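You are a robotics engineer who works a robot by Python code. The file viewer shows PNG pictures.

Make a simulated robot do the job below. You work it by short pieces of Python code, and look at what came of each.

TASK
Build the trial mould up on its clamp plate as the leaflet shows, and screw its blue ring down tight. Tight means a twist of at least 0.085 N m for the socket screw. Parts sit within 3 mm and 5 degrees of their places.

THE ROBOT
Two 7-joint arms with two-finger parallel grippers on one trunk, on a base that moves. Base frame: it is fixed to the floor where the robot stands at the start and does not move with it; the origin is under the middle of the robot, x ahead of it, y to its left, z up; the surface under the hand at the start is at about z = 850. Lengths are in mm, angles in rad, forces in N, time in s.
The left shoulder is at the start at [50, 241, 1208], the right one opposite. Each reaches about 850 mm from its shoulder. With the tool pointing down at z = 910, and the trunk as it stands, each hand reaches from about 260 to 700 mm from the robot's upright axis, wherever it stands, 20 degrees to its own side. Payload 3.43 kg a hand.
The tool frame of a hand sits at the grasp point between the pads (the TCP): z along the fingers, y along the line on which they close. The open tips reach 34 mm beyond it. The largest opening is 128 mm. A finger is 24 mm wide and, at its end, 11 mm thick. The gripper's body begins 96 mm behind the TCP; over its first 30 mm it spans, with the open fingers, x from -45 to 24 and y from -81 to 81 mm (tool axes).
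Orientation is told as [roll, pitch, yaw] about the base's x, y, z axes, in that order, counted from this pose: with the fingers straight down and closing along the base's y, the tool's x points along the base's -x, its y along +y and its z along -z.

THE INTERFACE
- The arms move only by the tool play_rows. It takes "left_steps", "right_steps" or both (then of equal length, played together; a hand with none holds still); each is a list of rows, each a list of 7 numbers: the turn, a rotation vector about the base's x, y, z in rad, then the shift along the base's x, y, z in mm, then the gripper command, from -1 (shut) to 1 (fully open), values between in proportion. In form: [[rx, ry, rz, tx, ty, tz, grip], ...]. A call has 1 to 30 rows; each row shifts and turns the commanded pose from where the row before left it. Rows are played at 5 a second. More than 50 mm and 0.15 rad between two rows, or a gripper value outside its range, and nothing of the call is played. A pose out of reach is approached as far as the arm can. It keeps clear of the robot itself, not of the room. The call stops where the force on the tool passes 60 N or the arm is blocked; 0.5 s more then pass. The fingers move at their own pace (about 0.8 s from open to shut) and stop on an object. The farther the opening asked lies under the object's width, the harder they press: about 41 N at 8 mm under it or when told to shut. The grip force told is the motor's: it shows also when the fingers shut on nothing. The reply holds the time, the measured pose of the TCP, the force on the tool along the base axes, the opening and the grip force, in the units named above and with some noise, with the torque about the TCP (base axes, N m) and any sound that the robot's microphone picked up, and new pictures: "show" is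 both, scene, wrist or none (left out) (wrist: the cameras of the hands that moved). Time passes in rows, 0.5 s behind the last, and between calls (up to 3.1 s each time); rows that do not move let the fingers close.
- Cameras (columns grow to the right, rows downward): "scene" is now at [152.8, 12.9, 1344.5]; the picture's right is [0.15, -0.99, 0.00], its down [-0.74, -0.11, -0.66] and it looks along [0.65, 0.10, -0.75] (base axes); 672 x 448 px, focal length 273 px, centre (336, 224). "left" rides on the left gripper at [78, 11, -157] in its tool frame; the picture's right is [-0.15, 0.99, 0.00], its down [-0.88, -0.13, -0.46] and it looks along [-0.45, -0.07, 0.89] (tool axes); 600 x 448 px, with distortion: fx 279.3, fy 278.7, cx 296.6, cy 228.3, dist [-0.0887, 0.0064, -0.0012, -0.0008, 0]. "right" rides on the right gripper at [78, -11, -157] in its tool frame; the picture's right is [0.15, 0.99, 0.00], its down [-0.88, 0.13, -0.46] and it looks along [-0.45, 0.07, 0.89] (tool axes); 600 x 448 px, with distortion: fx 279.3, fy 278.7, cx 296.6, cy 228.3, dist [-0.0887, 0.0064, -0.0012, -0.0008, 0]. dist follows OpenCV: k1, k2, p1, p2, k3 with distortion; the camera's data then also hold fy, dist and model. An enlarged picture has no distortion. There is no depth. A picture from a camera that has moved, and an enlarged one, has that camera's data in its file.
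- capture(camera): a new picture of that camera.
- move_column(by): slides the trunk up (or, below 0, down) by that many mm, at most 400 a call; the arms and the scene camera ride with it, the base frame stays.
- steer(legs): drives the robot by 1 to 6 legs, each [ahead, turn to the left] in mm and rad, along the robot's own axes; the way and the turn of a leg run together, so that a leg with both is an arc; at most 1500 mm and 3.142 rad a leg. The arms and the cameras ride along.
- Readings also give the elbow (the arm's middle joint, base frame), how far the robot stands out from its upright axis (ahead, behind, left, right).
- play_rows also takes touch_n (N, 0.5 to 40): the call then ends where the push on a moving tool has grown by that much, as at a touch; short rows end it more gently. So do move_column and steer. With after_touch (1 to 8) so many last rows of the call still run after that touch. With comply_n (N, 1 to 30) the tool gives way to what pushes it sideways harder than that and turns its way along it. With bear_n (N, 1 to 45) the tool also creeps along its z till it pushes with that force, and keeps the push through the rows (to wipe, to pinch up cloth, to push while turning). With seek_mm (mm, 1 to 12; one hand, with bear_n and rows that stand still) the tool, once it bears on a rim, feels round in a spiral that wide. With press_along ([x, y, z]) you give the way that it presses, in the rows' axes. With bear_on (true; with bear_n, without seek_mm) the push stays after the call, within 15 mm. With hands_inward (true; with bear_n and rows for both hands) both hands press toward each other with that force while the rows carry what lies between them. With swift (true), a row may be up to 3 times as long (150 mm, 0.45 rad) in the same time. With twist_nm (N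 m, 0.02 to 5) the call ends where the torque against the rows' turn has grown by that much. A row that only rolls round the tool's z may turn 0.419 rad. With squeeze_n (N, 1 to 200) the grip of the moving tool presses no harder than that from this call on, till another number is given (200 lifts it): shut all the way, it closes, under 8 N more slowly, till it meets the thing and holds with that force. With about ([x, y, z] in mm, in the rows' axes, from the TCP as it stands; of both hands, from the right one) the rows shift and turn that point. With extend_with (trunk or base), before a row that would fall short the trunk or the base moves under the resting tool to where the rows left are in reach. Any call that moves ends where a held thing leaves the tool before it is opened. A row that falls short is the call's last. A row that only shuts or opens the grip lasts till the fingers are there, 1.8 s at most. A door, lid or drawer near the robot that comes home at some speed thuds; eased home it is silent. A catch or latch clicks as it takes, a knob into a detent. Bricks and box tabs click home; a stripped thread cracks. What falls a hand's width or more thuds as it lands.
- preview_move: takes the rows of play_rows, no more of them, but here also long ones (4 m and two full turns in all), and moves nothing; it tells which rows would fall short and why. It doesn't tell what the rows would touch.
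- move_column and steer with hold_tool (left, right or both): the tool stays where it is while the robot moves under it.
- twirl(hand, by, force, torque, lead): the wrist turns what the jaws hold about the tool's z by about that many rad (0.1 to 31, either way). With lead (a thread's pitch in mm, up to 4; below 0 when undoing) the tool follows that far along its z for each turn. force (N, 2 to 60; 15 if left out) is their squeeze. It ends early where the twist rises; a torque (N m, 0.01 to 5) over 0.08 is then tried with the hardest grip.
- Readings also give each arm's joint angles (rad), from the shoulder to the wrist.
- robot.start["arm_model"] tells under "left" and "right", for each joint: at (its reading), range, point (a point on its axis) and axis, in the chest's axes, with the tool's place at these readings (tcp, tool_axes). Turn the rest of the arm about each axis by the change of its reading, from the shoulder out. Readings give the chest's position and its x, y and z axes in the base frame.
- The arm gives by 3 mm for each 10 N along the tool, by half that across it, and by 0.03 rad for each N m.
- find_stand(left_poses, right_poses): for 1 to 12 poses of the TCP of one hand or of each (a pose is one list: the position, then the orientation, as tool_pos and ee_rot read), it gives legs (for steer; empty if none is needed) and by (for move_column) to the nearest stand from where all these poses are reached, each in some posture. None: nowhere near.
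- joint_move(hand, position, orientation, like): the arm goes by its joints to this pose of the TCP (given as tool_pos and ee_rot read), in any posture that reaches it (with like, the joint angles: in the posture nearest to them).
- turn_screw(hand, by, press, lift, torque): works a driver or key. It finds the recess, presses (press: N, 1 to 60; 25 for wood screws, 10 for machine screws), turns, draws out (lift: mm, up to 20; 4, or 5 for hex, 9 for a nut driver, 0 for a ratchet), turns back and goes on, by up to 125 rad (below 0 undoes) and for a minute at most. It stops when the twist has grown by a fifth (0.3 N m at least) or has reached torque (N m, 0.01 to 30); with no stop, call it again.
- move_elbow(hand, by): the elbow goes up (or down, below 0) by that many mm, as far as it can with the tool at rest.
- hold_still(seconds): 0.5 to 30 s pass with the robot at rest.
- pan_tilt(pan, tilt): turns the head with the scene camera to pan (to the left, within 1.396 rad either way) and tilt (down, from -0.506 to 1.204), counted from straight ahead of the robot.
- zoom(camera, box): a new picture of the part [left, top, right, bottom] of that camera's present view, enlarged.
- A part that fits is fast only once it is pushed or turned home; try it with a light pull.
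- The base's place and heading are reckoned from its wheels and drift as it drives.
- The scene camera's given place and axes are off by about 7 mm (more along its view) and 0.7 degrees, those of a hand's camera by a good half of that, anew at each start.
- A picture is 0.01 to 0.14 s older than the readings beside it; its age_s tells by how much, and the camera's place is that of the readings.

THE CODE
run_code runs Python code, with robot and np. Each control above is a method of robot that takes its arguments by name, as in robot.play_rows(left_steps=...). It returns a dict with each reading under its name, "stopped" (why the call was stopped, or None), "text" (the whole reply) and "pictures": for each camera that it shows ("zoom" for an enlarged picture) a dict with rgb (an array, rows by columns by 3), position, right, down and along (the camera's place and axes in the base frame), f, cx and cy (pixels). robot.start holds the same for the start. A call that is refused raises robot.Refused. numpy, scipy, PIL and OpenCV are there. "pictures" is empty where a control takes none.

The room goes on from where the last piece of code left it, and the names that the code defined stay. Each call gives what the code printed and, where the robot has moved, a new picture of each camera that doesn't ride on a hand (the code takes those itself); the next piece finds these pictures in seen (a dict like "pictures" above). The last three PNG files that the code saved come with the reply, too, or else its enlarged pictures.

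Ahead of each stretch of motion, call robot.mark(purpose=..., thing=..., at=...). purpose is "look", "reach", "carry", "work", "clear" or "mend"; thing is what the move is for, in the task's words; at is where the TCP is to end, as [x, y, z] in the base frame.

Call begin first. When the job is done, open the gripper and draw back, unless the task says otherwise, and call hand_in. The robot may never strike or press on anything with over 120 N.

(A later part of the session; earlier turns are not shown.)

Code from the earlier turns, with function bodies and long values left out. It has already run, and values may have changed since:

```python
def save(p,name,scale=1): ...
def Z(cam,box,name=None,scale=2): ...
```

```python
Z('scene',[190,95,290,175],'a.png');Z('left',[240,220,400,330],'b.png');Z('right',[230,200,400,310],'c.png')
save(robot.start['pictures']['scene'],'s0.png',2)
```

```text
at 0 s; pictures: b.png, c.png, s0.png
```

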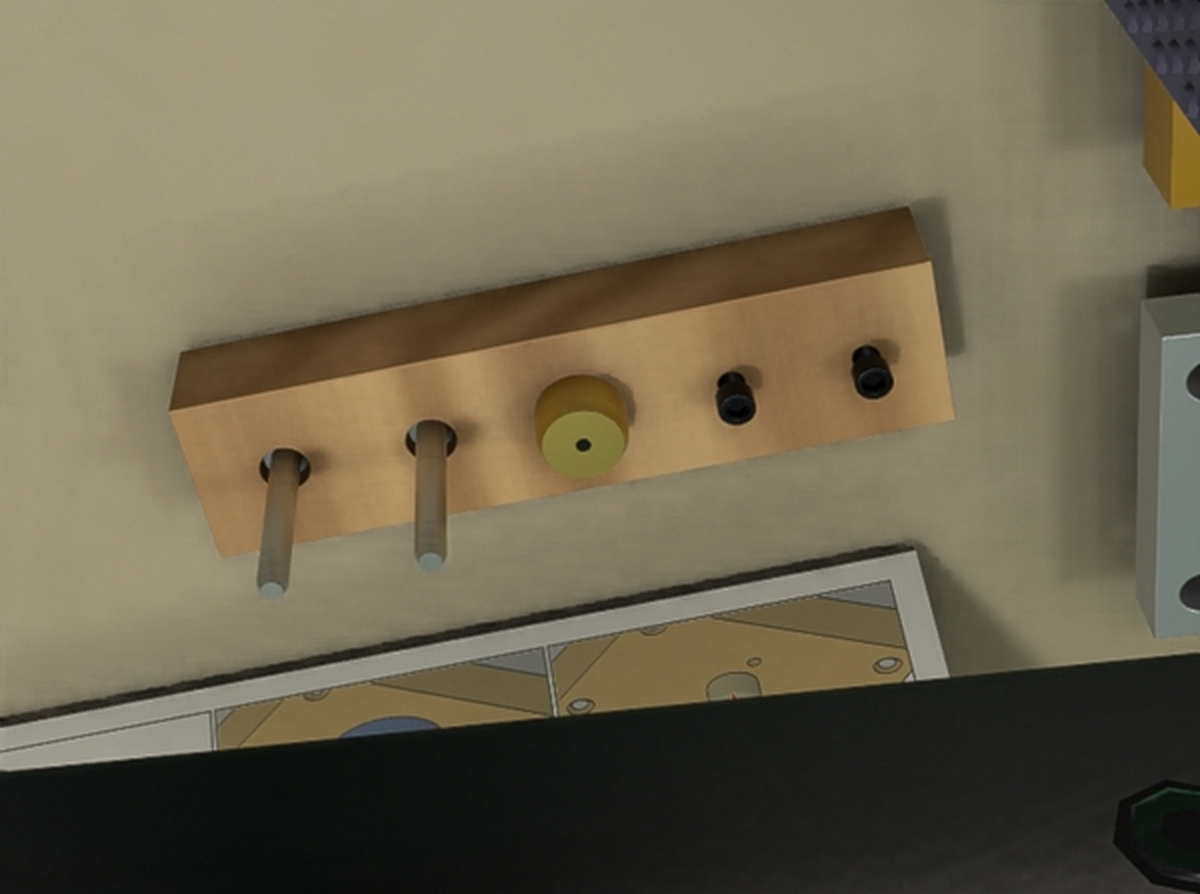

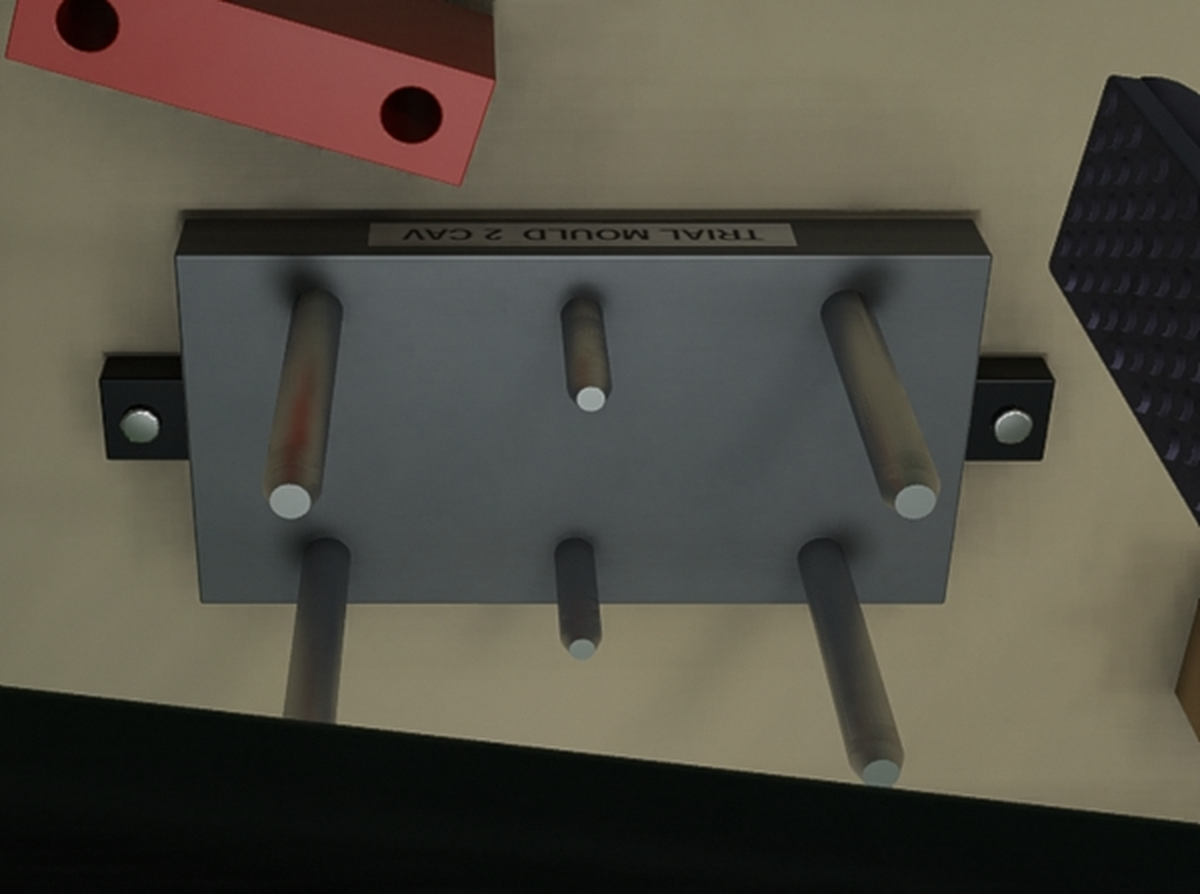

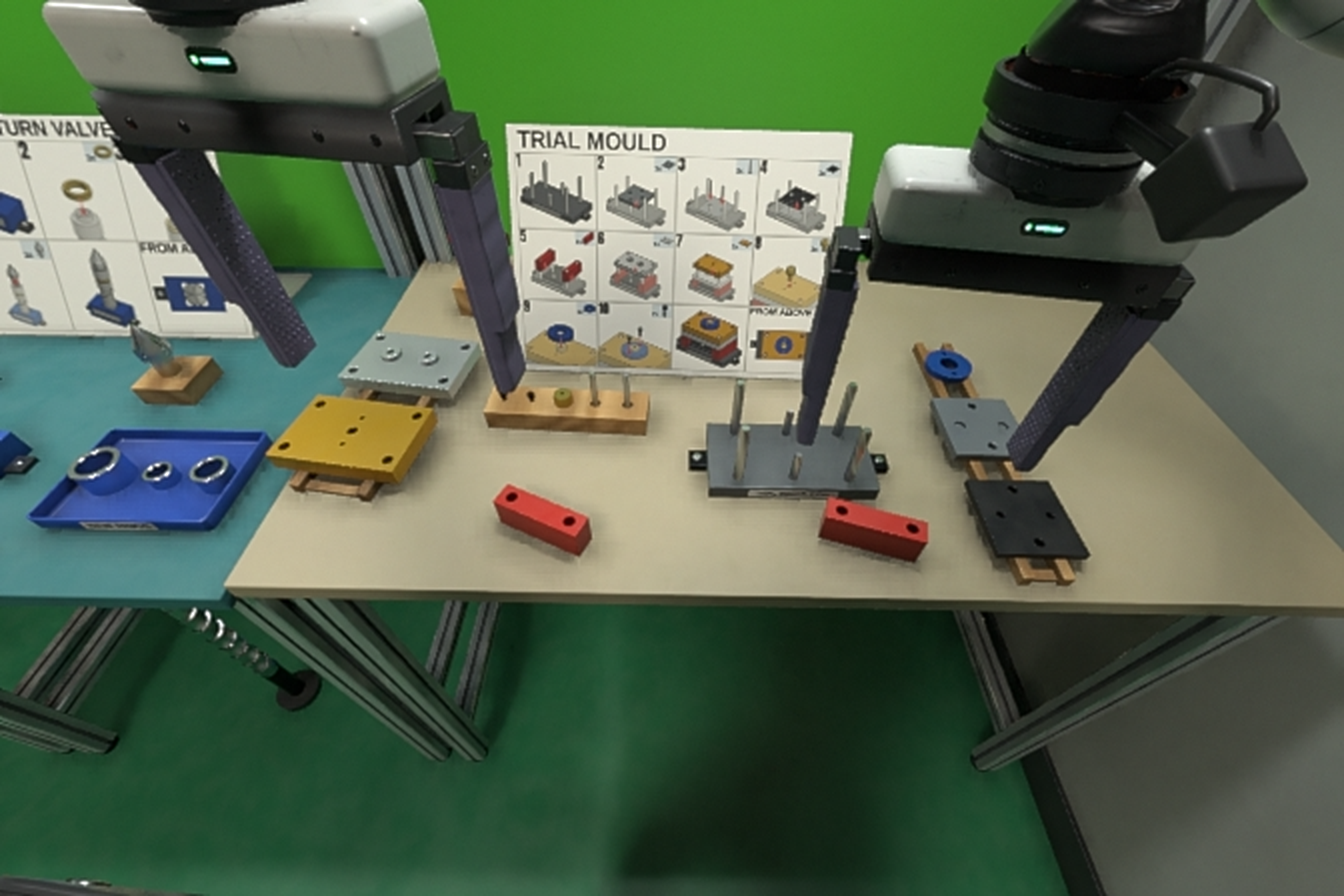

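```python
import cv2, pickle
from scipy.spatial.transform import Rotation as Rot
from scipy.optimize import least_squares
from scipy import ndimage as ndi
np.set_printoptions(precision=2,suppress=True,linewidth=160)
S0=robot.start['pictures']['scene']
def ray0(p,u,v):
    d=p['along']+p['right']*(u-p['cx'])/p['f']+p['down']*(v-p['cy'])/p['f']
    return p['position'],d/np.linalg.norm(d)
def onz0(p,u,v,z):
    o,d=ray0(p,u,v); return o+d*(z-o[2])/d[2]
for n,(u,v,zz) in dict(clampFL=(709,488,870),clampFR=(880,492,870),clampBL=(707,423,870),red1=(540,508,890),red2=(877,519,890),black=(1026,516,875),grey=(980,427,875),ring=(948,364,875),yel=(353,430,890),core=(410,360,885),bush=(562,394,890),pin1=(595,402,880),pin2=(628,404,880),scr1=(531,398,880),scr2=(503,397,880),toolblk=(465,315,850),leafL=(525,372,850),leafR=(800,380,850),tabFL=(226,584,850),tabFR=(1343,606,850)).items():
    print(n,onz0(S0,u/2,v/2,zz))
Z('scene',[190,95,290,175],'a.png')
for i in range(4):
    r=robot.capture(camera='right'); print(r['text'][:300]); p=r['pictures']['right']; print(p['position'],np.round(p['along'],4).tolist(), list(r.keys()))
```

```text
clampFL [516.33  28.44 870.  ]
clampFR [ 539.24 -154.98  870.  ]
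clampBL [613.94  41.53 870.  ]
red1 [449.59 194.02 890.  ]
red2 [ 488.09 -141.73  890.  ]
black [ 526.51 -299.29  875.  ]
grey [ 652.09 -279.77  875.  ]
ring [ 766.4  -262.75  875.  ]
yel [521.49 439.1  890.  ]
core [654.01 437.49 885.  ]
bush [616.34 220.08 890.  ]
pin1 [618.84 180.58 880.  ]
pin2 [621.58 139.88 880.  ]
scr1 [613.69 260.4  880.  ]
scr2 [610.12 295.2  880.  ]
toolblk [806.47 436.52 850.  ]
leafL [692.24 301.3  850.  ]
leafR [733.46 -72.97 850.  ]
tabFL [339.91 488.65 850.  ]
tabFR [ 483.33 -589.01  850.  ]
taken
[ 349.4 -123.5 1266.9] [0.4509, 0.0672, -0.8901] ['stopped', 'text', 'taken', 'pictures']
taken
[ 349.4 -123.5 1266.9] [0.4509, 0.0672, -0.8901] ['stopped', 'text', 'taken', 'pictures']
taken
[ 349.4 -123.5 1266.9] [0.4509, 0.0672, -0.8901] ['stopped', 'text', 'taken', 'pictures']
taken
[ 349.4 -123.5 1266.9] [0.4509, 0.0672, -0.8901] ['stopped', 'text', 'taken', 'pictures']
at 0 s; pictures: a.png
```

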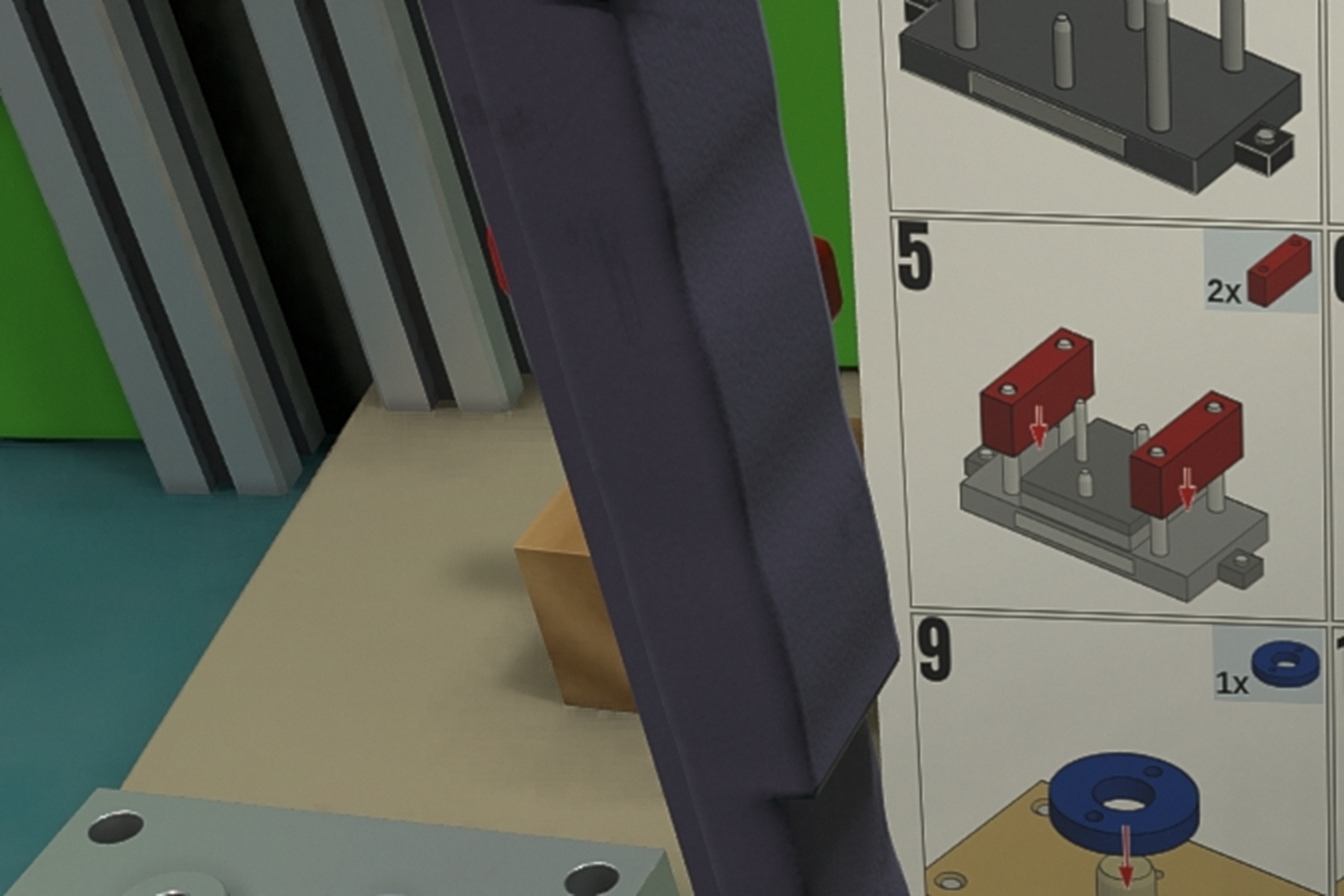

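```python
import time
t0=time.time()
zA=Z('scene',[120,150,260,260]);zB=Z('scene',[225,175,345,285]);zC=Z('scene',[335,175,475,290]);zD=Z('scene',[430,160,590,300])
zL=Z('left',[240,220,400,330]);zR=Z('right',[230,200,400,310])
print('zoom time',(time.time()-t0)/6)
print({k:(v if k!='rgb' else v.shape) for k,v in zR.items()})
def tri0(obs):
    A=np.zeros((3,3));b=np.zeros(3);L=[]
    for p,u,v in obs:
        o,d=ray0(p,u/2,v/2);M=np.eye(3)-np.outer(d,d);A+=M;b+=M@o;L.append((M,o))
    X=np.linalg.solve(A,b);return X,[round(float(np.linalg.norm(M@(X-o))),1) for M,o in L]
for n,o in dict(FR=[(zC,896,312),(zR,290,501)],FL=[(zC,421,303),(zR,915,501)],BL=[(zC,402,125),(zR,880,772)],sF=[(zC,630,408),(zR,590,399)],sB=[(zC,596,237),(zR,582,649)],r2a=[(zC,797,623),(zR,411,114)],r2b=[(zC,1073,694),(zR,87,24)],
   cFL=[(zC,279,532),(zR,991,256)],cFR=[(zC,944,543),(zR,176,256)],cBL=[(zC,271,285),(zR,945,603)],cFLbot=[(zC,277,573),(zR,975,220)],
   pin1=[(zB,762,96),(zL,430,561)],pin2=[(zB,898,102),(zL,272,591)],h1=[(zB,776,218),(zL,431,440)],bush=[(zB,641,177),(zL,583,444)],sc=[(zB,512,177),(zL,737,406)],blkbot=[(zB,983,347),(zL,181,352)]).items():
    print(n,*tri0(o))
Z('left',[100,0,340,90],'a.png',1.5);Z('right',[250,0,470,80],'b.png',1.5)
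```

```text
zoom time 0.36543718973795575
{'position': array([ 349.4, -123.5, 1266.9]), 'right': array([-0.15,  0.99,  0.  ]), 'down': array([0.88, 0.13, 0.46]), 'along': array([ 0.45,  0.07, -0.89]), 'f': 967.6, 'cx': 233.8, 'cy': 127.9, 'age_s': 0.043, 'rgb': (447, 600, 3)}
FR [ 583.57 -129.16  922.34] [4.4, 4.4]
FL [558.24  -0.68 931.65] [4.1, 4.1]
BL [628.51   9.22 932.99] [4.5, 4.5]
sF [572.26 -64.02 883.54] [4.3, 4.3]
sB [641.95 -53.66 884.19] [5.1, 5.1]
r2a [ 518.23 -113.33  861.6 ] [3.4, 3.4]
r2b [ 510.84 -188.32  853.94] [3.1, 3.1]
cFL [540.28  31.59 846.71] [3.9, 3.9]
cFR [ 577.36 -166.14  832.14] [3.9, 3.9]
cBL [639.1   45.18 850.4 ] [5.2, 5.2]
cFLbot [539.02  31.37 828.67] [4.3, 4.3]
pin1 [631.24 179.39 922.77] [6.6, 6.6]
pin2 [634.08 139.72 923.57] [6.7, 6.7]
h1 [631.01 180.03 874.11] [6.8, 6.8]
bush [628.29 219.93 887.59] [6.6, 6.6]
sc [625.41 260.37 883.83] [6.1, 6.1]
blkbot [612.39 113.15 846.45] [6.5, 6.5]
at 0 s; pictures: a.png, b.png
```

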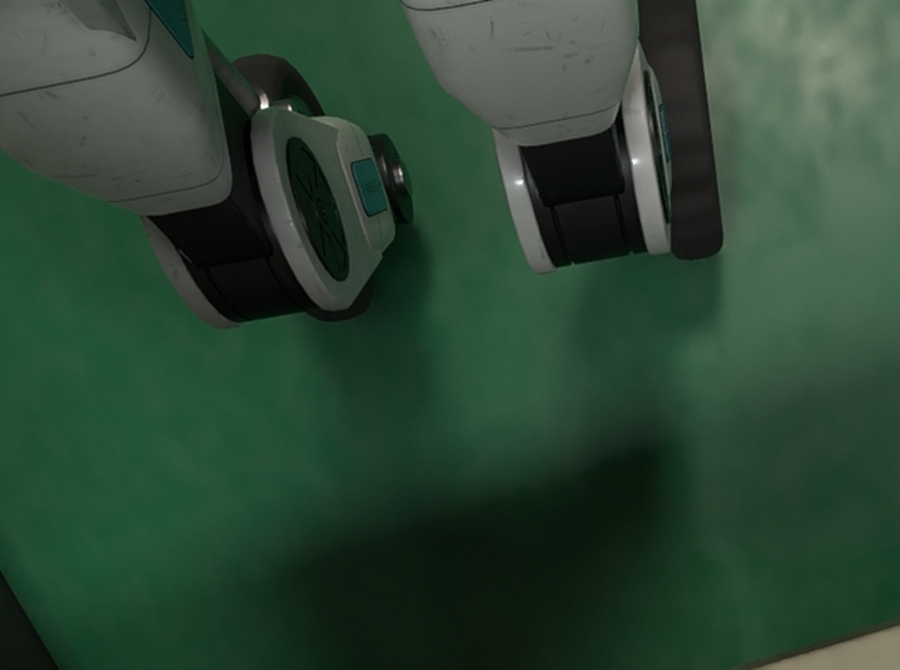

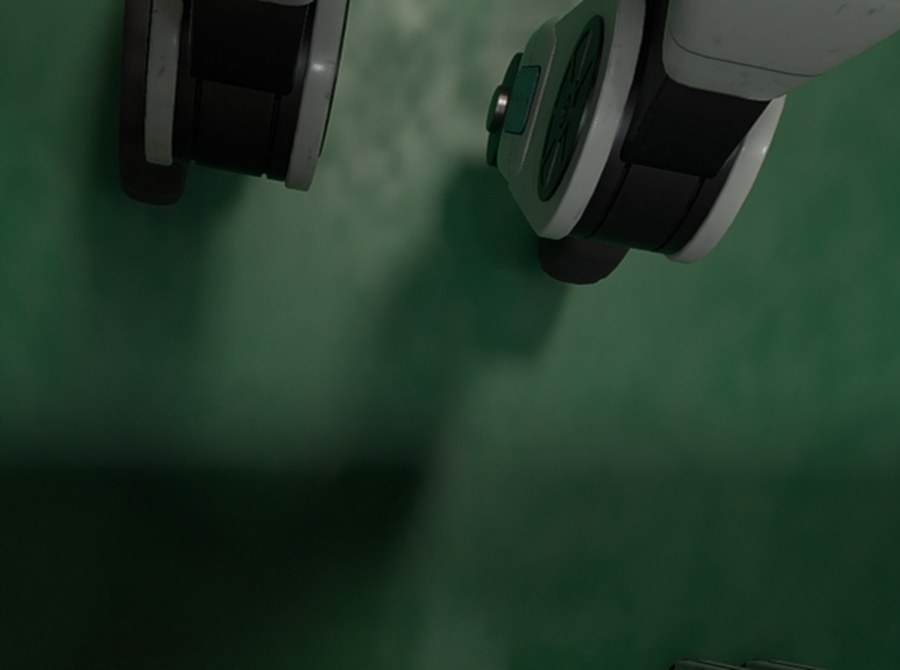

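```python
lib=r'''
import numpy as np, cv2
from PIL import Image, ImageDraw
from scipy.spatial.transform import Rotation as Rot
from scipy.optimize import least_squares
from scipy import ndimage as ndi
def RV(v): return Rot.from_rotvec(v).as_matrix()
def Rz(a): c,s=np.cos(a),np.sin(a); return np.array([[c,-s,0],[s,c,0],[0,0,1.]])
def ortho(M):
    U,_,Vt=np.linalg.svd(M); return U@Vt
def new_view(cam,p=None):
    if p is None: p=robot.capture(camera=cam)['pictures'][cam]
    v=dict(cam=cam,pos=np.array(p['position'],float),R=ortho(np.c_[p['right'],p['down'],p['along']]),stand=G['stand'],pic=p,id=len(VIEWS),state=G.get('last'))
    VIEWS.append(v); PAR['v%d'%v['id']]=np.zeros(6); return v
def campose(v,P=None):
    P=P or PAR
    e=P['cam_'+v['cam']]+P['v%d'%v['id']]
    R=v['R']@RV(e[:3]*1e-3); o=v['pos']+v['R']@e[3:]
    s=P['stand%d'%v['stand']]
    Q=Rz(s[2]*1e-3)
    return Q@o+np.array([s[0],s[1],0]),Q@R
def proj(v,X,P=None):
    o,R=campose(v,P); c=(np.asarray(X,float)-o)@R; return c[...,:2]/c[...,2:3]
def onz(v,n,z):
    o,R=campose(v); d=R@np.array([n[0],n[1],1.]); return o+d*(z-o[2])/d[2]
def n2pix(p,n):
    n=np.asarray(n); x,y=n[...,0],n[...,1]
    if 'dist' in p:
        k1,k2,p1,p2,k3=p['dist']; r2=x*x+y*y; k=1+k1*r2+k2*r2*r2
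        x,y=x*k+2*p1*x*y+p2*(r2+2*x*x),y*k+p1*(r2+2*y*y)+2*p2*x*y
    return np.stack([p['cx']+p['f']*x,p['cy']+p.get('fy',p['f'])*y],-1)
def pix2n(p,u,v):
    if 'dist' in p:
        K=np.array([[p['f'],0,p['cx']],[0,p['fy'],p['cy']],[0,0,1.]])
        return cv2.undistortPoints(np.array([[[u,v]]],float),K,np.array(p['dist'],float))[0,0]
    return np.array([(u-p['cx'])/p['f'],(v-p['cy'])/p['f']])
def zoom_at(v,X,k=6):
    p=v['pic']; H,W=p['rgb'].shape[:2]; u,w=n2pix(p,proj(v,X))
    if not(0<u<W and 0<w<H): return None
    hw,hh=W/k/2,H/k/2; u=np.clip(u,hw,W-hw); w=np.clip(w,hh,H-hh)
    return robot.zoom(camera=v['cam'],box=[float(u-hw),float(w-hh),float(u+hw),float(w+hh)])['pictures']['zoom']
def rectify(v,z,X,half,res):
    g=np.arange(-half,half+res/2,res)
    # picture up = +x, picture left = +y
    XX=np.stack(np.broadcast_arrays(X[0]-g[:,None],X[1]-g[None,:],X[2]),-1)
    uv=(n2pix(z,proj(v,XX))-0.5).astype(np.float32)
    return cv2.remap(z['rgb'].astype(np.float32),uv[...,0],uv[...,1],cv2.INTER_CUBIC,borderMode=cv2.BORDER_REPLICATE),g
def fit_circle(v,z,X,r,search=3,rtol=0.15,pol=0,res=0.1):
    half=round(r*1.25+search+2)
    if half>20: res=0.2
    im,g=rectify(v,z,X,half,res); im0=im
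    im=np.sqrt(np.clip(im,0,255)+4)
    o,_=campose(v); mmpp=np.linalg.norm(X-o)/z['f']; sg=max(0.7*mmpp/res,1)
    gy=np.stack([ndi.gaussian_filter(im[...,c],sg,order=(1,0)) for c in range(3)],-1)
    gx=np.stack([ndi.gaussian_filter(im[...,c],sg,order=(0,1)) for c in range(3)],-1)
    def score(Y,Xx,cs,sn):
        s=np.stack([ndi.map_coordinates(gx[...,c],[Y,Xx],order=1)*cs+ndi.map_coordinates(gy[...,c],[Y,Xx],order=1)*sn for c in range(3)],-1)
        return np.linalg.norm(s,axis=-1) if pol==0 else np.clip(pol*s.sum(-1)/1.73,0,None)
    c0=half/res; th=np.linspace(0,2*np.pi,48,endpoint=False); cs,sn=np.cos(th),np.sin(th)
    st=max(0.25,search/16); d=np.arange(-search,search+1e-6,st)/res; best=(-1,)
    for rr in np.arange(r*(1-rtol),r*(1+rtol)+1e-6,0.2)/res:
        Y=c0+d[:,None,None]+0*d[None,:,None]+rr*sn; Xx=c0+0*d[:,None,None]+d[None,:,None]+rr*cs
        s=np.sqrt(score(Y,Xx,cs,sn)).mean(-1); i,j=np.unravel_index(s.argmax(),s.shape)
        if s[i,j]>best[0]: best=(s[i,j],c0+d[j],c0+d[i],rr)
    q=np.array(best[1:]); th=np.linspace(0,2*np.pi,120,endpoint=False); cs,sn=np.cos(th),np.sin(th)
    for w in (0.6,0.4):
        t=np.arange(-w,w+1e-6,0.02)/res; rr=q[2]+t[:,None]
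        s=score(q[1]+rr*sn,q[0]+rr*cs,cs,sn); k=s.argmax(0); m=s.max(0); ok=(k>0)&(k<len(t)-1)&(m>0.2*np.median(m))
        px=q[0]+(q[2]+t[k])*cs; py=q[1]+(q[2]+t[k])*sn
        if ok.sum()<12: break
        q=least_squares(lambda a:(np.hypot(px-a[0],py-a[1])-a[2])[ok],q,loss='soft_l1',f_scale=0.06/res).x
    e=(np.hypot(px-q[0],py-q[1])-q[2])*res; inl=float((ok&(abs(e)<0.2)).mean())
    C=np.array([X[0]-(q[1]-c0)*res,X[1]-(q[0]-c0)*res,X[2]])
    T=Image.fromarray((255*(np.clip(im0,0,255)/255)**0.7).astype(np.uint8)).resize((150,150),Image.BILINEAR); D=ImageDraw.Draw(T); sc=150/im.shape[0]
    for a in th[::5]: D.point(((q[0]+.5+q[2]*np.cos(a))*sc,(q[1]+.5+q[2]*np.sin(a))*sc),fill=(255,0,255))
    return C,q[2]*res,inl,T
def feat(name,P=None):
    P=P or PAR; ob,f=name.split('.'); q=P['o_'+ob]; l=FEAT[ob.split('#')[0]][f][0](P)
    c,s=np.cos(q[3]*1e-3),np.sin(q[3]*1e-3)
    return np.array([q[0]+c*l[0]-s*l[1],q[1]+s*l[0]+c*l[1],q[2]+l[2]])
def sheet(T,name='m.png',n=8):
    if not T: return
    n=min(n,len(T)); w=T[0].width; S=Image.new('RGB',(w*n,T[0].height*((len(T)+n-1)//n)))
    for i,t in enumerate(T): S.paste(t,(w*(i%n),T[0].height*(i//n)))
    S.save(name)
def expand(names):
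    out=[]
    for n in names: out+= [n] if '.' in n else [n+'.'+f for f in FEAT[n.split('#')[0]] if FEAT[n.split('#')[0]][f][1]]
    return out
def getzoom(v,X,margin):
    for z in v.setdefault('zooms',[]):
        uv=n2pix(z,proj(v,X+margin*np.array([[1,1,0],[1,-1,0],[-1,1,0],[-1,-1,0]]))); H,W=z['rgb'].shape[:2]
        if uv.min()>0 and uv[:,0].max()<W and uv[:,1].max()<H: return z
    if v['state'] is not G.get('last'): return None
    z=zoom_at(v,X)
    if z is not None: v['zooms'].append(z)
    return z
def measure(v,names,search=2.5,mininl=0.6,out='m.png',add=True,quiet=False):
    T=[];L=[]
    for n in expand(names):
        X=feat(n); ob,f=n.split('.'); _,r,pol=FEAT[ob.split('#')[0]][f]
        z=getzoom(v,X,r+search)
        if z is None: continue
        C,rr,inl,t=fit_circle(v,z,X,r,search,pol=pol,rtol=min(0.15,1.0/r))
        good=inl>=mininl
        ImageDraw.Draw(t).text((2,1),'%s %.2f'%(n,inl),fill=(255,255,0) if good else (255,60,60)); T.append(t)
        if good:
            L.append('%s d(%.1f,%.1f) r%.2f'%(n,C[0]-X[0],C[1]-X[1],rr))
            if add: OBS[(v['id'],n)]=(proj(v,C),0.00025 if inl>0.8 else 0.0005)
    if not quiet: print('view',v['id'],v['cam'],'; '.join(L))
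    if out: sheet(T,out)
    return T
def solve(keys=None,verbose=True):
    obs=list(OBS.items())
    if keys is None:
        usedv={'v%d'%k[0] for k,_ in obs}; usedo={'o_'+k[1].split('.')[0] for k,_ in obs}
        keys=[k for k in PAR if k not in FIXED and (not(k[0]=='v' and k[1:].isdigit()) or k in usedv) and (not k.startswith('o_') or k in usedo)]
    idx={};n=0
    for k in keys: idx[k]=slice(n,n+len(PAR[k])); n+=len(PAR[k])
    blocks=[]
    byv={}
    for (vi,nm),(m,s) in obs: byv.setdefault((vi,nm.split('.')[0]),[]).append((nm,m,s))
    for (vi,ob),L in byv.items():
        def f(P,v=VIEWS[vi],L=L): return ((proj(v,np.array([feat(a[0],P) for a in L]),P)-np.array([a[1] for a in L]))/np.array([a[2] for a in L])[:,None]).ravel()
        blocks.append((f,True,[(vi,a[0]) for a in L]))
    for k in keys:
        if k in PRIOR: m,s=PRIOR[k]
        elif k[0]=='v' and k[1:].isdigit(): m,s=0,G['vsig']
        else: m,s=PAR[k].copy(),300.
        blocks.append((lambda P,k=k,m=m,s=s:(P[k]-m)/s,False,k))
    for k,f in EXTRA.items(): blocks.append((f,True,k))
    class Rec(dict):
        def __getitem__(s,k): s.used.add(k); return dict.__getitem__(s,k)
    for it in range(12):
        H=np.zeros((n,n));g=np.zeros(n);cost=0;bad=[];ex={}
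        for f,rob,tag in blocks:
            P=Rec(PAR);P.used=set(); r=f(P); ks=[k for k in P.used if k in idx]
            w=1/np.sqrt(1+(r/2.5)**2) if rob else np.ones(len(r))
            if rob and it>3: w=w*w
            cost+=(w*r*r).sum()
            if isinstance(tag,list):
                bad+=[(t,round(float(e),1)) for t,e in zip(tag,np.hypot(r[::2],r[1::2])) if e>4]
            elif rob: ex[tag]=round(float(np.sqrt((r*r).mean())),1)
            if not ks: continue
            J=[];I=[];Q=dict(PAR)
            for k in ks:
                for j in range(len(PAR[k])):
                    x=PAR[k].copy();x[j]+=1e-3;Q[k]=x;J.append((f(Q)-r)/1e-3);I.append(idx[k].start+j)
                Q[k]=PAR[k]
            J=np.array(J).T;H[np.ix_(I,I)]+=J.T@(w[:,None]*J);g[I]+=J.T@(w*r)
        dx=-np.linalg.solve(H,g)
        for k in keys: PAR[k]=PAR[k]+dx[idx[k]]
        if it>4 and abs(dx).max()<0.01: break
    sd=np.sqrt(np.diag(np.linalg.inv(H)))
    for k in keys: SD[k]=sd[idx[k]]
    if verbose: print('cost %.0f nobs %d'%(cost,len(obs)),'bad',bad[:15],{k:e for k,e in ex.items() if e>2})
def show(*ks):
    for k in ks: print(k,PAR[k],'+-',SD.get(k))
'''
open('lib.py','w').write(lib); exec(lib)
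G=dict(stand=0,last=robot.start,vsig=np.array([.5,.5,.5,.2,.2,.2]));VIEWS=[];OBS={};SD={};EXTRA={}
PAR={'cam_scene':np.zeros(6),'cam_left':np.zeros(6),'cam_right':np.zeros(6),'stand0':np.zeros(3)};FIXED={'stand0'}
PRIOR={'cam_scene':(0,np.array([9,9,9,5,5,8.])),'cam_left':(0,np.array([5,5,5,3,3,4.])),'cam_right':(0,np.array([5,5,5,3,3,4.]))}
A=lambda *a:np.array(a,float)
PAR.update(a=A(64),b=A(35),c=A(35),d=A(25),e=A(20),hs=A(-45),hb=A(6),hp=A(-82),cl=A(50,100),rk=A(40,50,14,12))
def rect4(r,pol): return {n:((lambda P,i=i,j=j:(i*P['b'][0],j*P['a'][0],0)),r,pol) for n,i,j in (('FL',-1,1),('FR',-1,-1),('BL',1,1),('BR',1,-1))}
def pair(k,r,pol,ax,names,h=None): return {n:((lambda P,i=i:(i*P[k][0]*(ax==0),i*P[k][0]*(ax==1),P[h][0] if h else 0)),r,pol) for n,i in zip(names,(-1,1))}
one=lambda r,pol:{'C':((lambda P:(0,0,0)),r,pol)}
FEAT={'m':{**rect4(4,0),**pair('c',3,0,0,('sF','sB'),'hs'),**{n:((lambda P,i=i,j=j:(i*P['cl'][0],j*P['cl'][1],P['hp'][0])),0,0) for n,i,j in (('cFL',-1,1),('cFR',-1,-1),('cBL',1,1),('cBR',1,-1))}},
 'yel':{**rect4(6.7,1),**one(6.5,1),**pair('e',3,1,0,('sF','sB'))},'core':{**rect4(6.7,1),**pair('d',4.7,1,1,('R','L'),'hb')},
 'red1':pair('b',6.7,1,0,'FB'),'red2':pair('b',6.7,1,0,'FB'),
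 'grey':{**pair('c',5.5,1,0,'FB'),**pair('d',6.7,0,1,'RL')},'black':{**pair('c',5.5,1,0,'FB'),**pair('d',4.7,1,1,'RL')},
 'ring':{**one(12.5,1),**pair('e',3.3,1,0,'FB')},'pin1':one(2.5,0),'pin2':one(2.5,0),'h1':one(6.7,1),'h2':one(6.7,1),'bush':{**one(2,1),'O':((lambda P:(0,0,0)),10.5,0)},'sc1':one(4,0),'sc2':one(4,0)}
PAR.update(o_m=A(595,-58,940,130),o_yel=A(521,439,890,100),o_core=A(654,437,885,100),o_red1=A(450,194,890,1200),o_red2=A(490,-142,890,1500),o_grey=A(652,-280,875,130),o_black=A(526,-299,875,130),o_ring=A(766,-263,875,130),o_pin1=A(625,180,925,0),o_pin2=A(625,140,925,0),o_h1=A(625,180,875,0),o_h2=A(625,140,875,0),o_bush=A(620,220,890,0),o_sc1=A(620,300,885,0),o_sc2=A(620,260,885,0))
vS=new_view('scene');vL=new_view('left');vR=new_view('right')
def pick(v,z,d,sig=0.001,scale=2):
    for n,(u,w) in d.items(): OBS[(v['id'],n)]=(pix2n(z,u/scale,w/scale),sig)
pick(vS,zA,{'core.BL':(674,154),'core.BR':(1021,191),'core.FL':(563,284),'core.FR':(930,327),'core.L':(713,209),'core.R':(864,226),'yel.BL':(429,423),'yel.BR':(822,472),'yel.FL':(282,595),'yel.FR':(702,651),'yel.C':(559,532),'yel.sB':(598,481),'yel.sF':(518,586)})
pick(vS,zB,{'sc2.C':(512,177),'bush.C':(641,177),'pin1.C':(762,96),'pin2.C':(898,102),'h1.C':(776,218),'h2.C':(907,224),'red1.B':(434,598),'red1.F':(669,697)})
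pick(vS,zC,{'m.BL':(402,125),'m.BR':(839,133),'m.FL':(421,303),'m.FR':(896,312),'m.sB':(596,237),'m.sF':(630,408),'red2.B':(797,623),'red2.F':(1073,694),'m.cFL':(279,532),'m.cFR':(944,543),'m.cBL':(271,285),'m.cBR':(871,295)})
pick(vS,zD,{'ring.C':(445,139),'ring.B':(429,108),'ring.F':(461,171),'grey.B':(518,275),'grey.F':(584,403),'grey.L':(481,336),'grey.R':(618,338),'black.B':(648,542),'black.F':(734,712),'black.L':(611,622),'black.R':(768,625)})
pick(vL,zL,{'pin2.C':(272,591),'pin1.C':(430,561),'h2.C':(285,468),'h1.C':(431,440),'bush.C':(583,444),'sc2.C':(737,406),'sc1.C':(874,380)})
pick(vR,zR,{'m.FR':(290,501),'m.FL':(915,501),'m.BL':(880,773),'m.sF':(590,399),'m.sB':(582,649),'red2.F':(87,24),'red2.B':(411,114),'m.cFL':(991,256),'m.cFR':(176,256),'m.cBL':(945,603),'m.cBR':(202,603)})
pick(vL,vL['pic'],{'red1.F':(539,378),'red1.B':(625,390),'red2.F':(190,478),'red2.B':(261,479),'yel.FL':(957,380),'yel.BL':(946,454),'yel.sF':(884,404),'core.FR':(805,532),'core.BR':(803,588),'black.F':(97,497),'grey.F':(169,597)},0.004)
pick(vR,vR['pic'],{'red1.F':(947,392),'red1.B':(1011,428),'black.F':(314,379),'black.R':(291,419),'grey.L':(382,556),'yel.FR':(1140,481),'yel.BR':(1099,546),'yel.C':(1169,520),'core.FR':(1059,602),'core.FL':(1153,608),'core.BL':(1116,658)},0.004)
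EXTRA['scz']=lambda P:np.array([(P['o_sc1'][2]-P['o_sc2'][2])/.1,(P['o_pin1'][2]-P['o_pin2'][2])/.1,(P['o_h1'][2]-P['o_h2'][2])/.1,(P['o_red1'][2]-P['o_red2'][2])/.1])
solve();show(*[k for k in PAR if k[0]!='v'])
```

```text
cost 17 nobs 84 bad [] {}
cam_scene [11.77  5.43 -8.52  1.45 -2.64  0.96] +- [3.66 2.9  2.82 2.38 2.81 3.25]
cam_left [ 2.2  -2.18 -5.44  0.64 -1.    1.97] +- [4.08 3.43 3.26 2.84 2.37 2.81]
cam_right [ 3.09 -1.93  4.33 -0.19 -0.15 -1.96] +- [3.35 2.58 3.17 2.8  2.28 2.77]
stand0 [0. 0. 0.] +- None
a [61.76] +- [0.83]
b [34.91] +- [0.48]
c [33.88] +- [0.53]
d [25.81] +- [0.45]
e [20.91] +- [0.57]
hs [-40.75] +- [0.74]
hb [7.98] +- [0.72]
hp [-78.67] +- [1.16]
cl [49.31 94.15] +- [0.69 1.26]
rk [40. 50. 14. 12.] +- [300. 300. 300. 300.]
o_m [593.76 -61.48 949.22 141.6 ] +- [4.49 2.6  5.26 3.82]
o_yel [531.72 440.01 888.1    0.  ] +- [4.31 6.05 6.25 5.87]
o_core [670.72 439.63 884.54   0.74] +- [5.93 6.12 6.41 6.74]
o_red1 [ 458.51  190.98  891.01 1286.62] +- [ 3.24  3.11  5.85 11.34]
o_red2 [ 501.58 -147.31  891.01 1417.05] +- [3.56 3.19 5.85 8.19]
o_grey [ 672.51 -290.07  878.29  143.84] +- [ 6.61  5.39  7.13 12.61]
o_black [ 543.89 -307.81  875.97  138.34] +- [ 4.63  5.34  6.77 10.55]
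o_ring [ 788.99 -272.37  877.88  139.5 ] +- [29.87 13.94 22.5  28.45]
o_pin1 [631.52 177.68 927.8    0.  ] +- [  4.9    2.97   5.45 300.  ]
o_pin2 [635.44 138.33 927.8    0.  ] +- [  4.93   2.72   5.45 300.  ]
o_h1 [631.28 177.97 879.79   0.  ] +- [  4.99   3.02   6.07 300.  ]
o_h2 [635.13 138.32 879.79   0.  ] +- [  5.02   2.76   6.07 300.  ]
o_bush [627.69 217.46 893.67   0.  ] +- [  5.07   3.33   6.06 300.  ]
o_sc1 [620.27 291.9  890.75   0.  ] +- [  5.07   4.09   6.16 300.  ]
o_sc2 [623.72 257.17 890.75   0.  ] +- [  5.1    3.73   6.16 300.  ]
at 0 s; pictures: none, as the robot has not moved
```

```python
t0=time.time()
measure(vS,['m','yel','core','red1','red2','grey','black','ring','pin1','pin2','bush','sc2'],out='a.png')
measure(vL,['red1','red2','yel.FL','yel.BL','yel.sF','core.FR','core.BR','core.R','pin1','pin2','bush','sc1','sc2','m.BL','black.F','grey.F','grey.R'],out='b.png')
measure(vR,['m.FL','m.FR','m.sF','m.sB','red1','red2','black.F','black.R','grey.L','yel.FR','yel.BR','yel.C','core.FR','core.FL','core.BL'],out='c.png')
print(time.time()-t0)
solve();show(*[k for k in PAR if k[0]!='v'])
```

```text
view 0 scene m.FL d(0.1,-0.2) r4.05; m.FR d(-0.0,-0.3) r3.96; m.BL d(0.1,-0.3) r4.04; m.BR d(0.0,-0.4) r3.96; m.sF d(-0.1,-0.3) r3.04; m.sB d(-0.0,-0.3) r2.98; yel.FL d(-0.1,-0.3) r6.17; yel.FR d(-0.2,-0.3) r6.16; yel.BL d(-0.2,-0.3) r6.15; yel.BR d(-0.3,-0.2) r6.14; yel.C d(-0.2,-0.3) r6.06; yel.sF d(-0.3,-0.3) r2.84; yel.sB d(-0.2,-0.3) r2.84; core.FL d(-0.4,-0.5) r6.24; core.FR d(-0.4,-0.3) r6.27; core.BL d(-0.5,-0.5) r6.19; core.BR d(-0.6,-0.3) r6.22; core.R d(-0.8,-0.6) r4.29; core.L d(-0.7,-0.6) r4.27; red1.F d(-0.1,-0.1) r6.37; red1.B d(-0.2,-0.2) r6.35; red2.F d(-0.5,0.1) r6.38; red2.B d(-0.1,-0.1) r6.37; grey.F d(-0.3,0.1) r5.30; grey.B d(-0.3,-0.1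) r5.22; grey.R d(-0.5,0.1) r6.48; grey.L d(-0.4,0.2) r6.50; black.F d(-0.2,0.1) r5.29; black.B d(-0.4,0.1) r5.24; black.R d(-0.3,0.1) r4.47; black.L d(-0.3,0.1) r4.51; ring.C d(-0.2,-0.2) r11.96; ring.F d(-0.2,-0.2) r3.18; ring.B d(-0.3,-0.1) r3.15; pin1.C d(-0.1,0.2) r2.89; pin2.C d(-0.2,-0.0) r2.85; bush.C d(-0.3,0.0) r1.90; bush.O d(-0.4,-0.1) r10.40; sc2.C d(0.2,0.1) r4.65
view 1 left red1.F d(0.3,-0.3) r6.48; red1.B d(0.3,-0.4) r6.45; red2.F d(-0.4,0.3) r6.33; red2.B d(-0.0,-0.1) r6.36; yel.FL d(0.6,0.5) r6.26; yel.BL d(0.7,0.5) r6.25; yel.sF d(0.5,0.3) r2.96; core.FR d(0.7,0.3) r6.46; core.BR d(0.7,0.2) r6.40; core.R d(0.6,0.1) r4.49; pin1.C d(0.5,-0.0) r2.78; pin2.C d(0.3,-0.3) r2.79; bush.C d(0.5,-0.1) r1.92; bush.O d(0.3,-0.1) r10.45; sc1.C d(1.2,0.1) r4.71; sc2.C d(1.0,-0.1) r4.69; m.BL d(0.2,-1.2) r3.98; black.F d(-0.1,1.1) r5.25; grey.F d(-0.6,0.8) r5.26; grey.R d(-0.8,0.8) r6.42
view 2 right m.FL d(0.1,0.2) r4.03; m.FR d(0.1,-0.1) r4.04; m.sF d(0.1,0.0) r3.05; m.sB d(0.3,0.0) r3.03; red1.F d(0.2,0.2) r6.46; red1.B d(0.2,0.2) r6.44; red2.F d(-0.3,0.2) r6.47; red2.B d(0.2,-0.0) r6.49; black.F d(0.4,0.0) r5.45; black.R d(0.3,0.1) r4.59; grey.L d(0.0,0.2) r6.59; yel.FR d(0.4,0.5) r6.21; yel.BR d(0.5,0.8) r6.22; yel.C d(0.5,0.8) r6.11; core.FR d(0.6,0.5) r6.33; core.FL d(0.8,0.7) r6.31; core.BL d(1.0,0.9) r6.27
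27.366207361221313
cost 19 nobs 89 bad [] {}
cam_scene [11.12  5.58 -8.51  2.12 -3.06  0.95] +- [1.12 2.22 2.43 2.04 2.23 3.15]
cam_left [ 1.97 -4.77 -6.46  0.76 -1.56  2.44] +- [1.33 1.58 2.86 2.82 2.05 2.7 ]
cam_right [ 5.29 -2.87  4.01 -0.19  0.23 -2.39] +- [1.12 1.6  2.86 2.78 2.04 2.67]
stand0 [0. 0. 0.] +- None
a [61.56] +- [0.71]
b [34.76] +- [0.4]
c [33.76] +- [0.4]
d [25.82] +- [0.3]
e [20.89] +- [0.26]
hs [-40.69] +- [0.49]
hb [7.72] +- [0.18]
hp [-78.69] +- [0.97]
cl [49.05 93.76] +- [0.61 1.1 ]
rk [40. 50. 14. 12.] +- [300. 300. 300. 300.]
o_m [592.08 -62.22 950.97 140.92] +- [3.91 2.5  4.63 3.27]
o_yel [530.85 438.04 889.07   0.33] +- [3.56 5.02 5.25 3.28]
o_core [669.85 437.96 884.96  -0.22] +- [4.83 5.1  5.3  3.3 ]
o_red1 [ 457.8   189.7   892.12 1286.95] +- [2.79 2.63 5.21 3.46]
o_red2 [ 500.56 -147.64  892.11 1410.91] +- [3.14 3.03 5.21 3.55]
o_grey [ 671.02 -290.05  879.39  141.77] +- [4.82 4.5  5.36 4.02]
o_black [ 543.42 -308.26  876.4   140.19] +- [3.65 4.6  5.38 3.79]
o_ring [ 789.75 -273.72  877.15  141.1 ] +- [9.17 5.44 7.46 7.81]
o_pin1 [630.46 176.8  928.67   0.  ] +- [  4.3    2.71   4.86 300.  ]
o_pin2 [634.28 137.29 928.67   0.  ] +- [  4.32   2.48   4.86 300.  ]
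o_h1 [629.98 176.9  880.77   0.  ] +- [  4.43   2.74   5.48 300.  ]
o_h2 [633.86 137.36 880.77   0.  ] +- [  4.46   2.52   5.48 300.  ]
o_bush [626.66 216.3  894.41   0.  ] +- [  4.27   2.99   5.2  300.  ]
o_sc1 [619.58 290.52 891.92   0.  ] +- [  4.25   3.61   5.24 300.  ]
o_sc2 [622.88 255.83 891.92   0.  ] +- [  4.26   3.31   5.24 300.  ]
at 0 s; pictures: a.png, b.png, c.png
```

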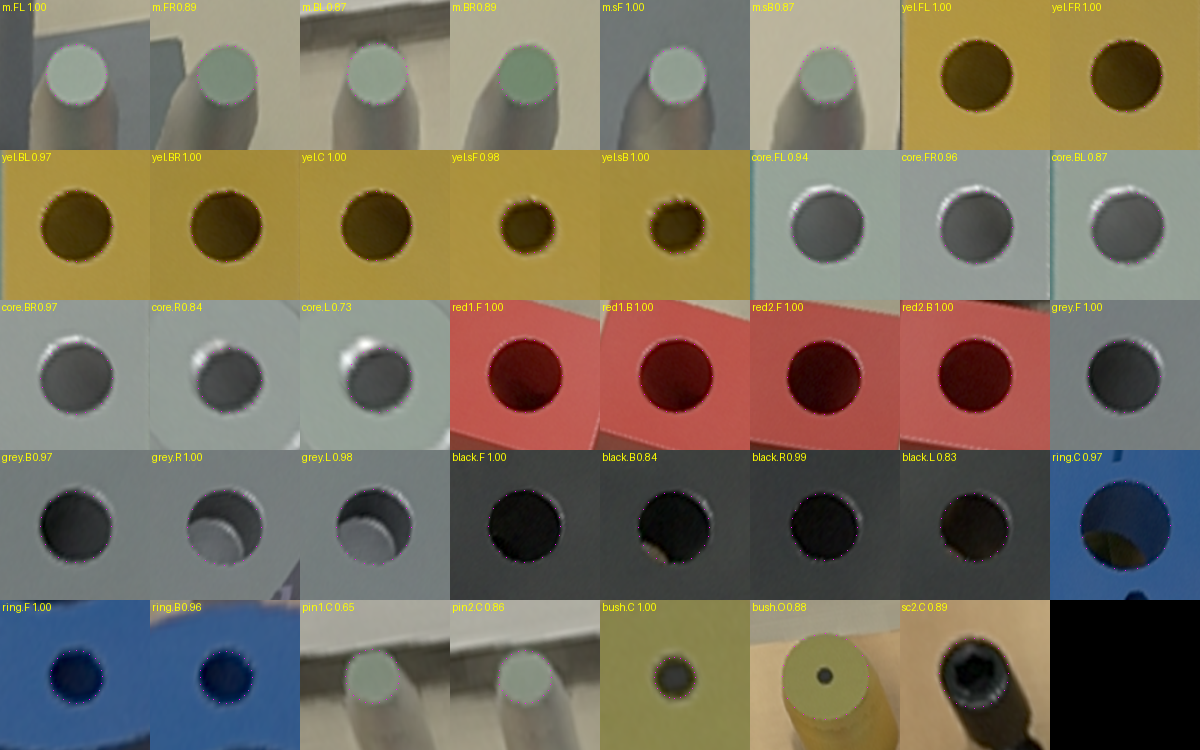

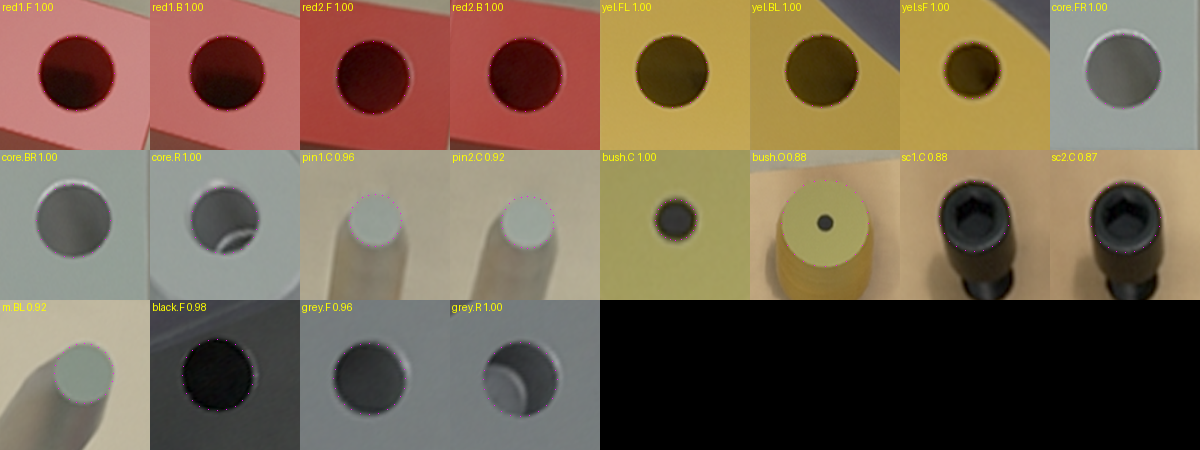

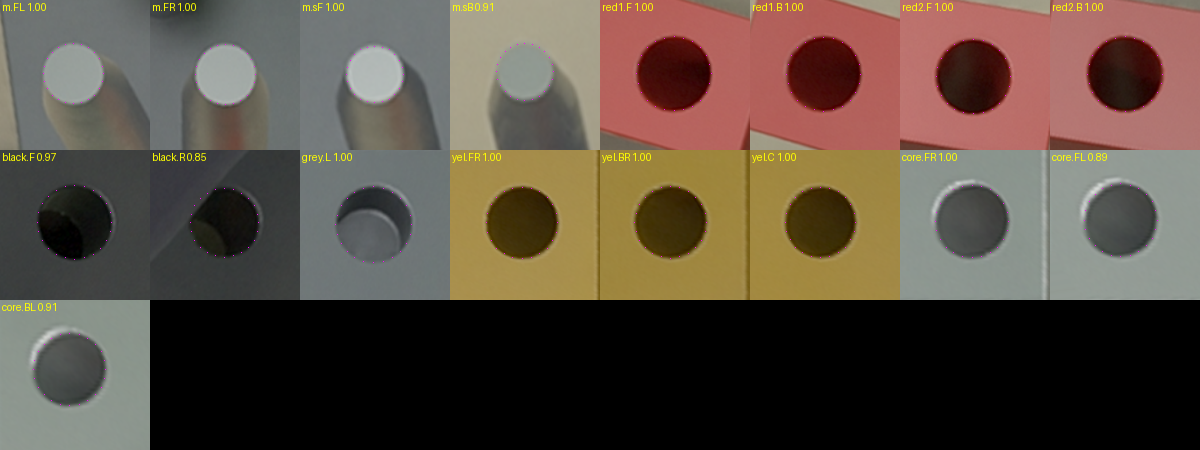

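```python
for k,x in dict(a=62,b=35,c=34,d=26,e=21).items(): PRIOR[k]=(x,0.03)
solve();show(*[k for k in PAR if k[0]!='v'])
def loc(ob,X):
    q=PAR['o_'+ob]; return Rz(q[3]*1e-3).T@(X-q[:3])
def top(v,z,ob,pts,dz=0,scale=2): return [loc(ob,onz(v,pix2n(z,u/scale,w/scale),PAR['o_'+ob][2]+dz)) for u,w in pts]
def below(v,z,X,u,w,scale=2):
    o,R=campose(v); d=R@np.r_[pix2n(z,u/scale,w/scale),1]; t=(X[:2]-o[:2])@d[:2]/(d[:2]@d[:2]); return o[2]+t*d[2]
def dims(z,ob,pts,bot):
    print(ob,top(vS,z,ob,pts)); X=onz(vS,pix2n(z,pts[0][0]/2,pts[0][1]/2),PAR['o_'+ob][2]); print('   top',X[2],'bottom',below(vS,z,X,*bot))
dims(zA,'yel',[(720,699),(204,629),(419,386),(886,443)],(751,749))
dims(zA,'core',[(949,364),(501,310),(662,126),(1074,170)],(966,404))
dims(zB,'red1',[(693,759),(358,616),(419,545),(747,683)],(711,843))
dims(zD,'grey',[(470,431),(393,251),(621,254)],(459,450))
dims(zD,'black',[(607,748),(899,752),(765,515),(502,509)],(596,761))
dims(zB,'h1',[(981,286),(320,254),(996,173)],(983,347))
dims(zD,'ring',[(482,187),(371,132),(520,152),(428,96)],(472,202))
X=feat('m.cFL');print('clamp',X,below(vS,zC,X,277,573))
ztab=below(vS,zC,X,277,573)
for n,(u,w) in dict(tabFL=(226,584),tabM=(700,594),tabFR=(1343,606),leafL=(525,372),leafR=(800,380),legL=(480,757),legR=(980,768)).items(): print(n,onz(vS,pix2n(S0,u/2,w/2),ztab if n[:3]!='leg' else 0))
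zK=Z('scene',[190,95,290,175]); X=onz(vS,pix2n(zK,565/2,705/2),ztab); print('keyblock FL',X,below(vS,zK,X,515,548))
for zz in (940,960,980): print(onz(vS,pix2n(zK,665/2,262/2),zz))
```

```text
cost 20 nobs 89 bad [] {}
cam_scene [11.08  5.55 -8.51  2.19 -2.48 -0.12] +- [1.07 2.21 2.43 2.03 2.03 2.63]
cam_left [ 2.06 -4.76 -6.47  2.01 -1.63  2.15] +- [1.26 1.58 2.86 1.98 2.04 2.66]
cam_right [ 5.32 -2.85  3.99 -1.4   0.22 -2.24] +- [1.07 1.59 2.86 1.97 2.04 2.66]
stand0 [0. 0. 0.] +- None
a [62.] +- [0.03]
b [35.] +- [0.02]
c [34.] +- [0.03]
d [26.] +- [0.03]
e [21.] +- [0.03]
hs [-40.98] +- [0.14]
hb [7.77] +- [0.15]
hp [-79.26] +- [0.35]
cl [49.4  94.43] +- [0.23 0.21]
rk [40. 50. 14. 12.] +- [300. 300. 300. 300.]
o_m [594.04 -62.97 948.57 140.93] +- [2.21 2.18 2.53 3.27]
o_yel [532.35 440.84 886.24   0.27] +- [2.53 2.12 2.54 3.28]
o_core [672.34 440.76 882.1   -0.23] +- [2.53 2.3  2.55 3.29]
o_red1 [ 458.8   190.74  889.31 1286.98] +- [2.23 2.03 2.52 3.45]
o_red2 [ 501.86 -148.99  889.3  1410.92] +- [2.27 2.08 2.52 3.54]
o_grey [ 673.54 -292.41  876.48  141.7 ] +- [2.45 2.31 2.55 3.95]
o_black [ 545.04 -310.76  873.46  140.17] +- [2.47 2.14 2.53 3.71]
o_ring [ 792.01 -275.47  875.02  141.16] +- [6.81 3.83 5.43 7.8 ]
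o_pin1 [632.68 177.75 926.11   0.  ] +- [  2.25   2.23   2.55 300.  ]
o_pin2 [636.53 137.96 926.11   0.  ] +- [  2.23   2.24   2.55 300.  ]
o_h1 [632.19 177.85 877.87   0.  ] +- [  2.51   2.27   2.84 300.  ]
o_h2 [636.11 138.03 877.87   0.  ] +- [  2.5    2.28   2.84 300.  ]
o_bush [628.86 217.53 891.61   0.  ] +- [  2.28   2.23   2.55 300.  ]
o_sc1 [621.72 292.28 889.11   0.  ] +- [  2.36   2.22   2.58 300.  ]
o_sc2 [625.04 257.35 889.11   0.  ] +- [  2.33   2.23   2.58 300.  ]
yel [array([-49.82, -74.98,   0.  ]), array([-49.58,  75.35,   0.  ]), array([49.98, 74.89,  0.  ]), array([ 49.86, -74.71,   0.  ])]
   top 886.2357049577555 bottom 864.4882370396444
core [array([-49.91, -74.9 ,   0.  ]), array([-49.36,  74.81,   0.  ]), array([49.4 , 74.59,  0.  ]), array([ 49.72, -74.67,   0.  ])]
   top 882.0957322468998 bottom 865.140629793176
red1 [array([-49.78,  12.56,   0.  ]), array([49.35, 12.75,  0.  ]), array([ 49.36, -12.65,   0.  ]), array([-50.02, -12.11,   0.  ])]
   top 889.3085985763439 bottom 850.6645277905129
grey [array([-48.28,  46.32,   0.  ]), array([47.14, 44.94,  0.  ]), array([ 47.67, -45.72,   0.  ])]
   top 876.4750633599836 bottom 866.0711353753359
black [array([-47.94,  45.64,   0.  ]), array([-47.37, -45.61,   0.  ]), array([ 47.33, -46.05,   0.  ]), array([47.82, 45.32,  0.  ])]
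   top 873.4625584507646 bottom 865.7354829558545
h1 [array([-18.41, -67.2 ,   0.  ]), array([-37.86, 130.83,   0.  ]), array([ 31.36, -62.48,   0.  ])]
   top 877.8727358879289 bottom 851.533724180682
ring [array([-30.79,  -5.17,   0.  ]), array([ 4.08, 30.38,  0.  ]), array([ -7.61, -29.06,   0.  ]), array([29.75, -2.11,  0.  ])]
   top 875.0247966263205 bottom 866.4750385386487
clamp [531.87  23.58 869.31] 849.9738584646304
tabFL [347.03 483.64 849.97]
tabM [411.81  18.57 849.97]
tabFR [ 500.68 -607.38  849.97]
leafL [706.63 300.57 849.97]
leafR [753.68 -79.   849.97]
legL [389.13 460.35   0.  ]
legR [ 540.43 -622.04    0.  ]
keyblock FL [819.02 443.37 849.97] 899.050738622635
[900.3  423.66 940.  ]
[863.6  403.35 960.  ]
[826.91 383.03 980.  ]
at 0 s; pictures: 064_zoom.png
```

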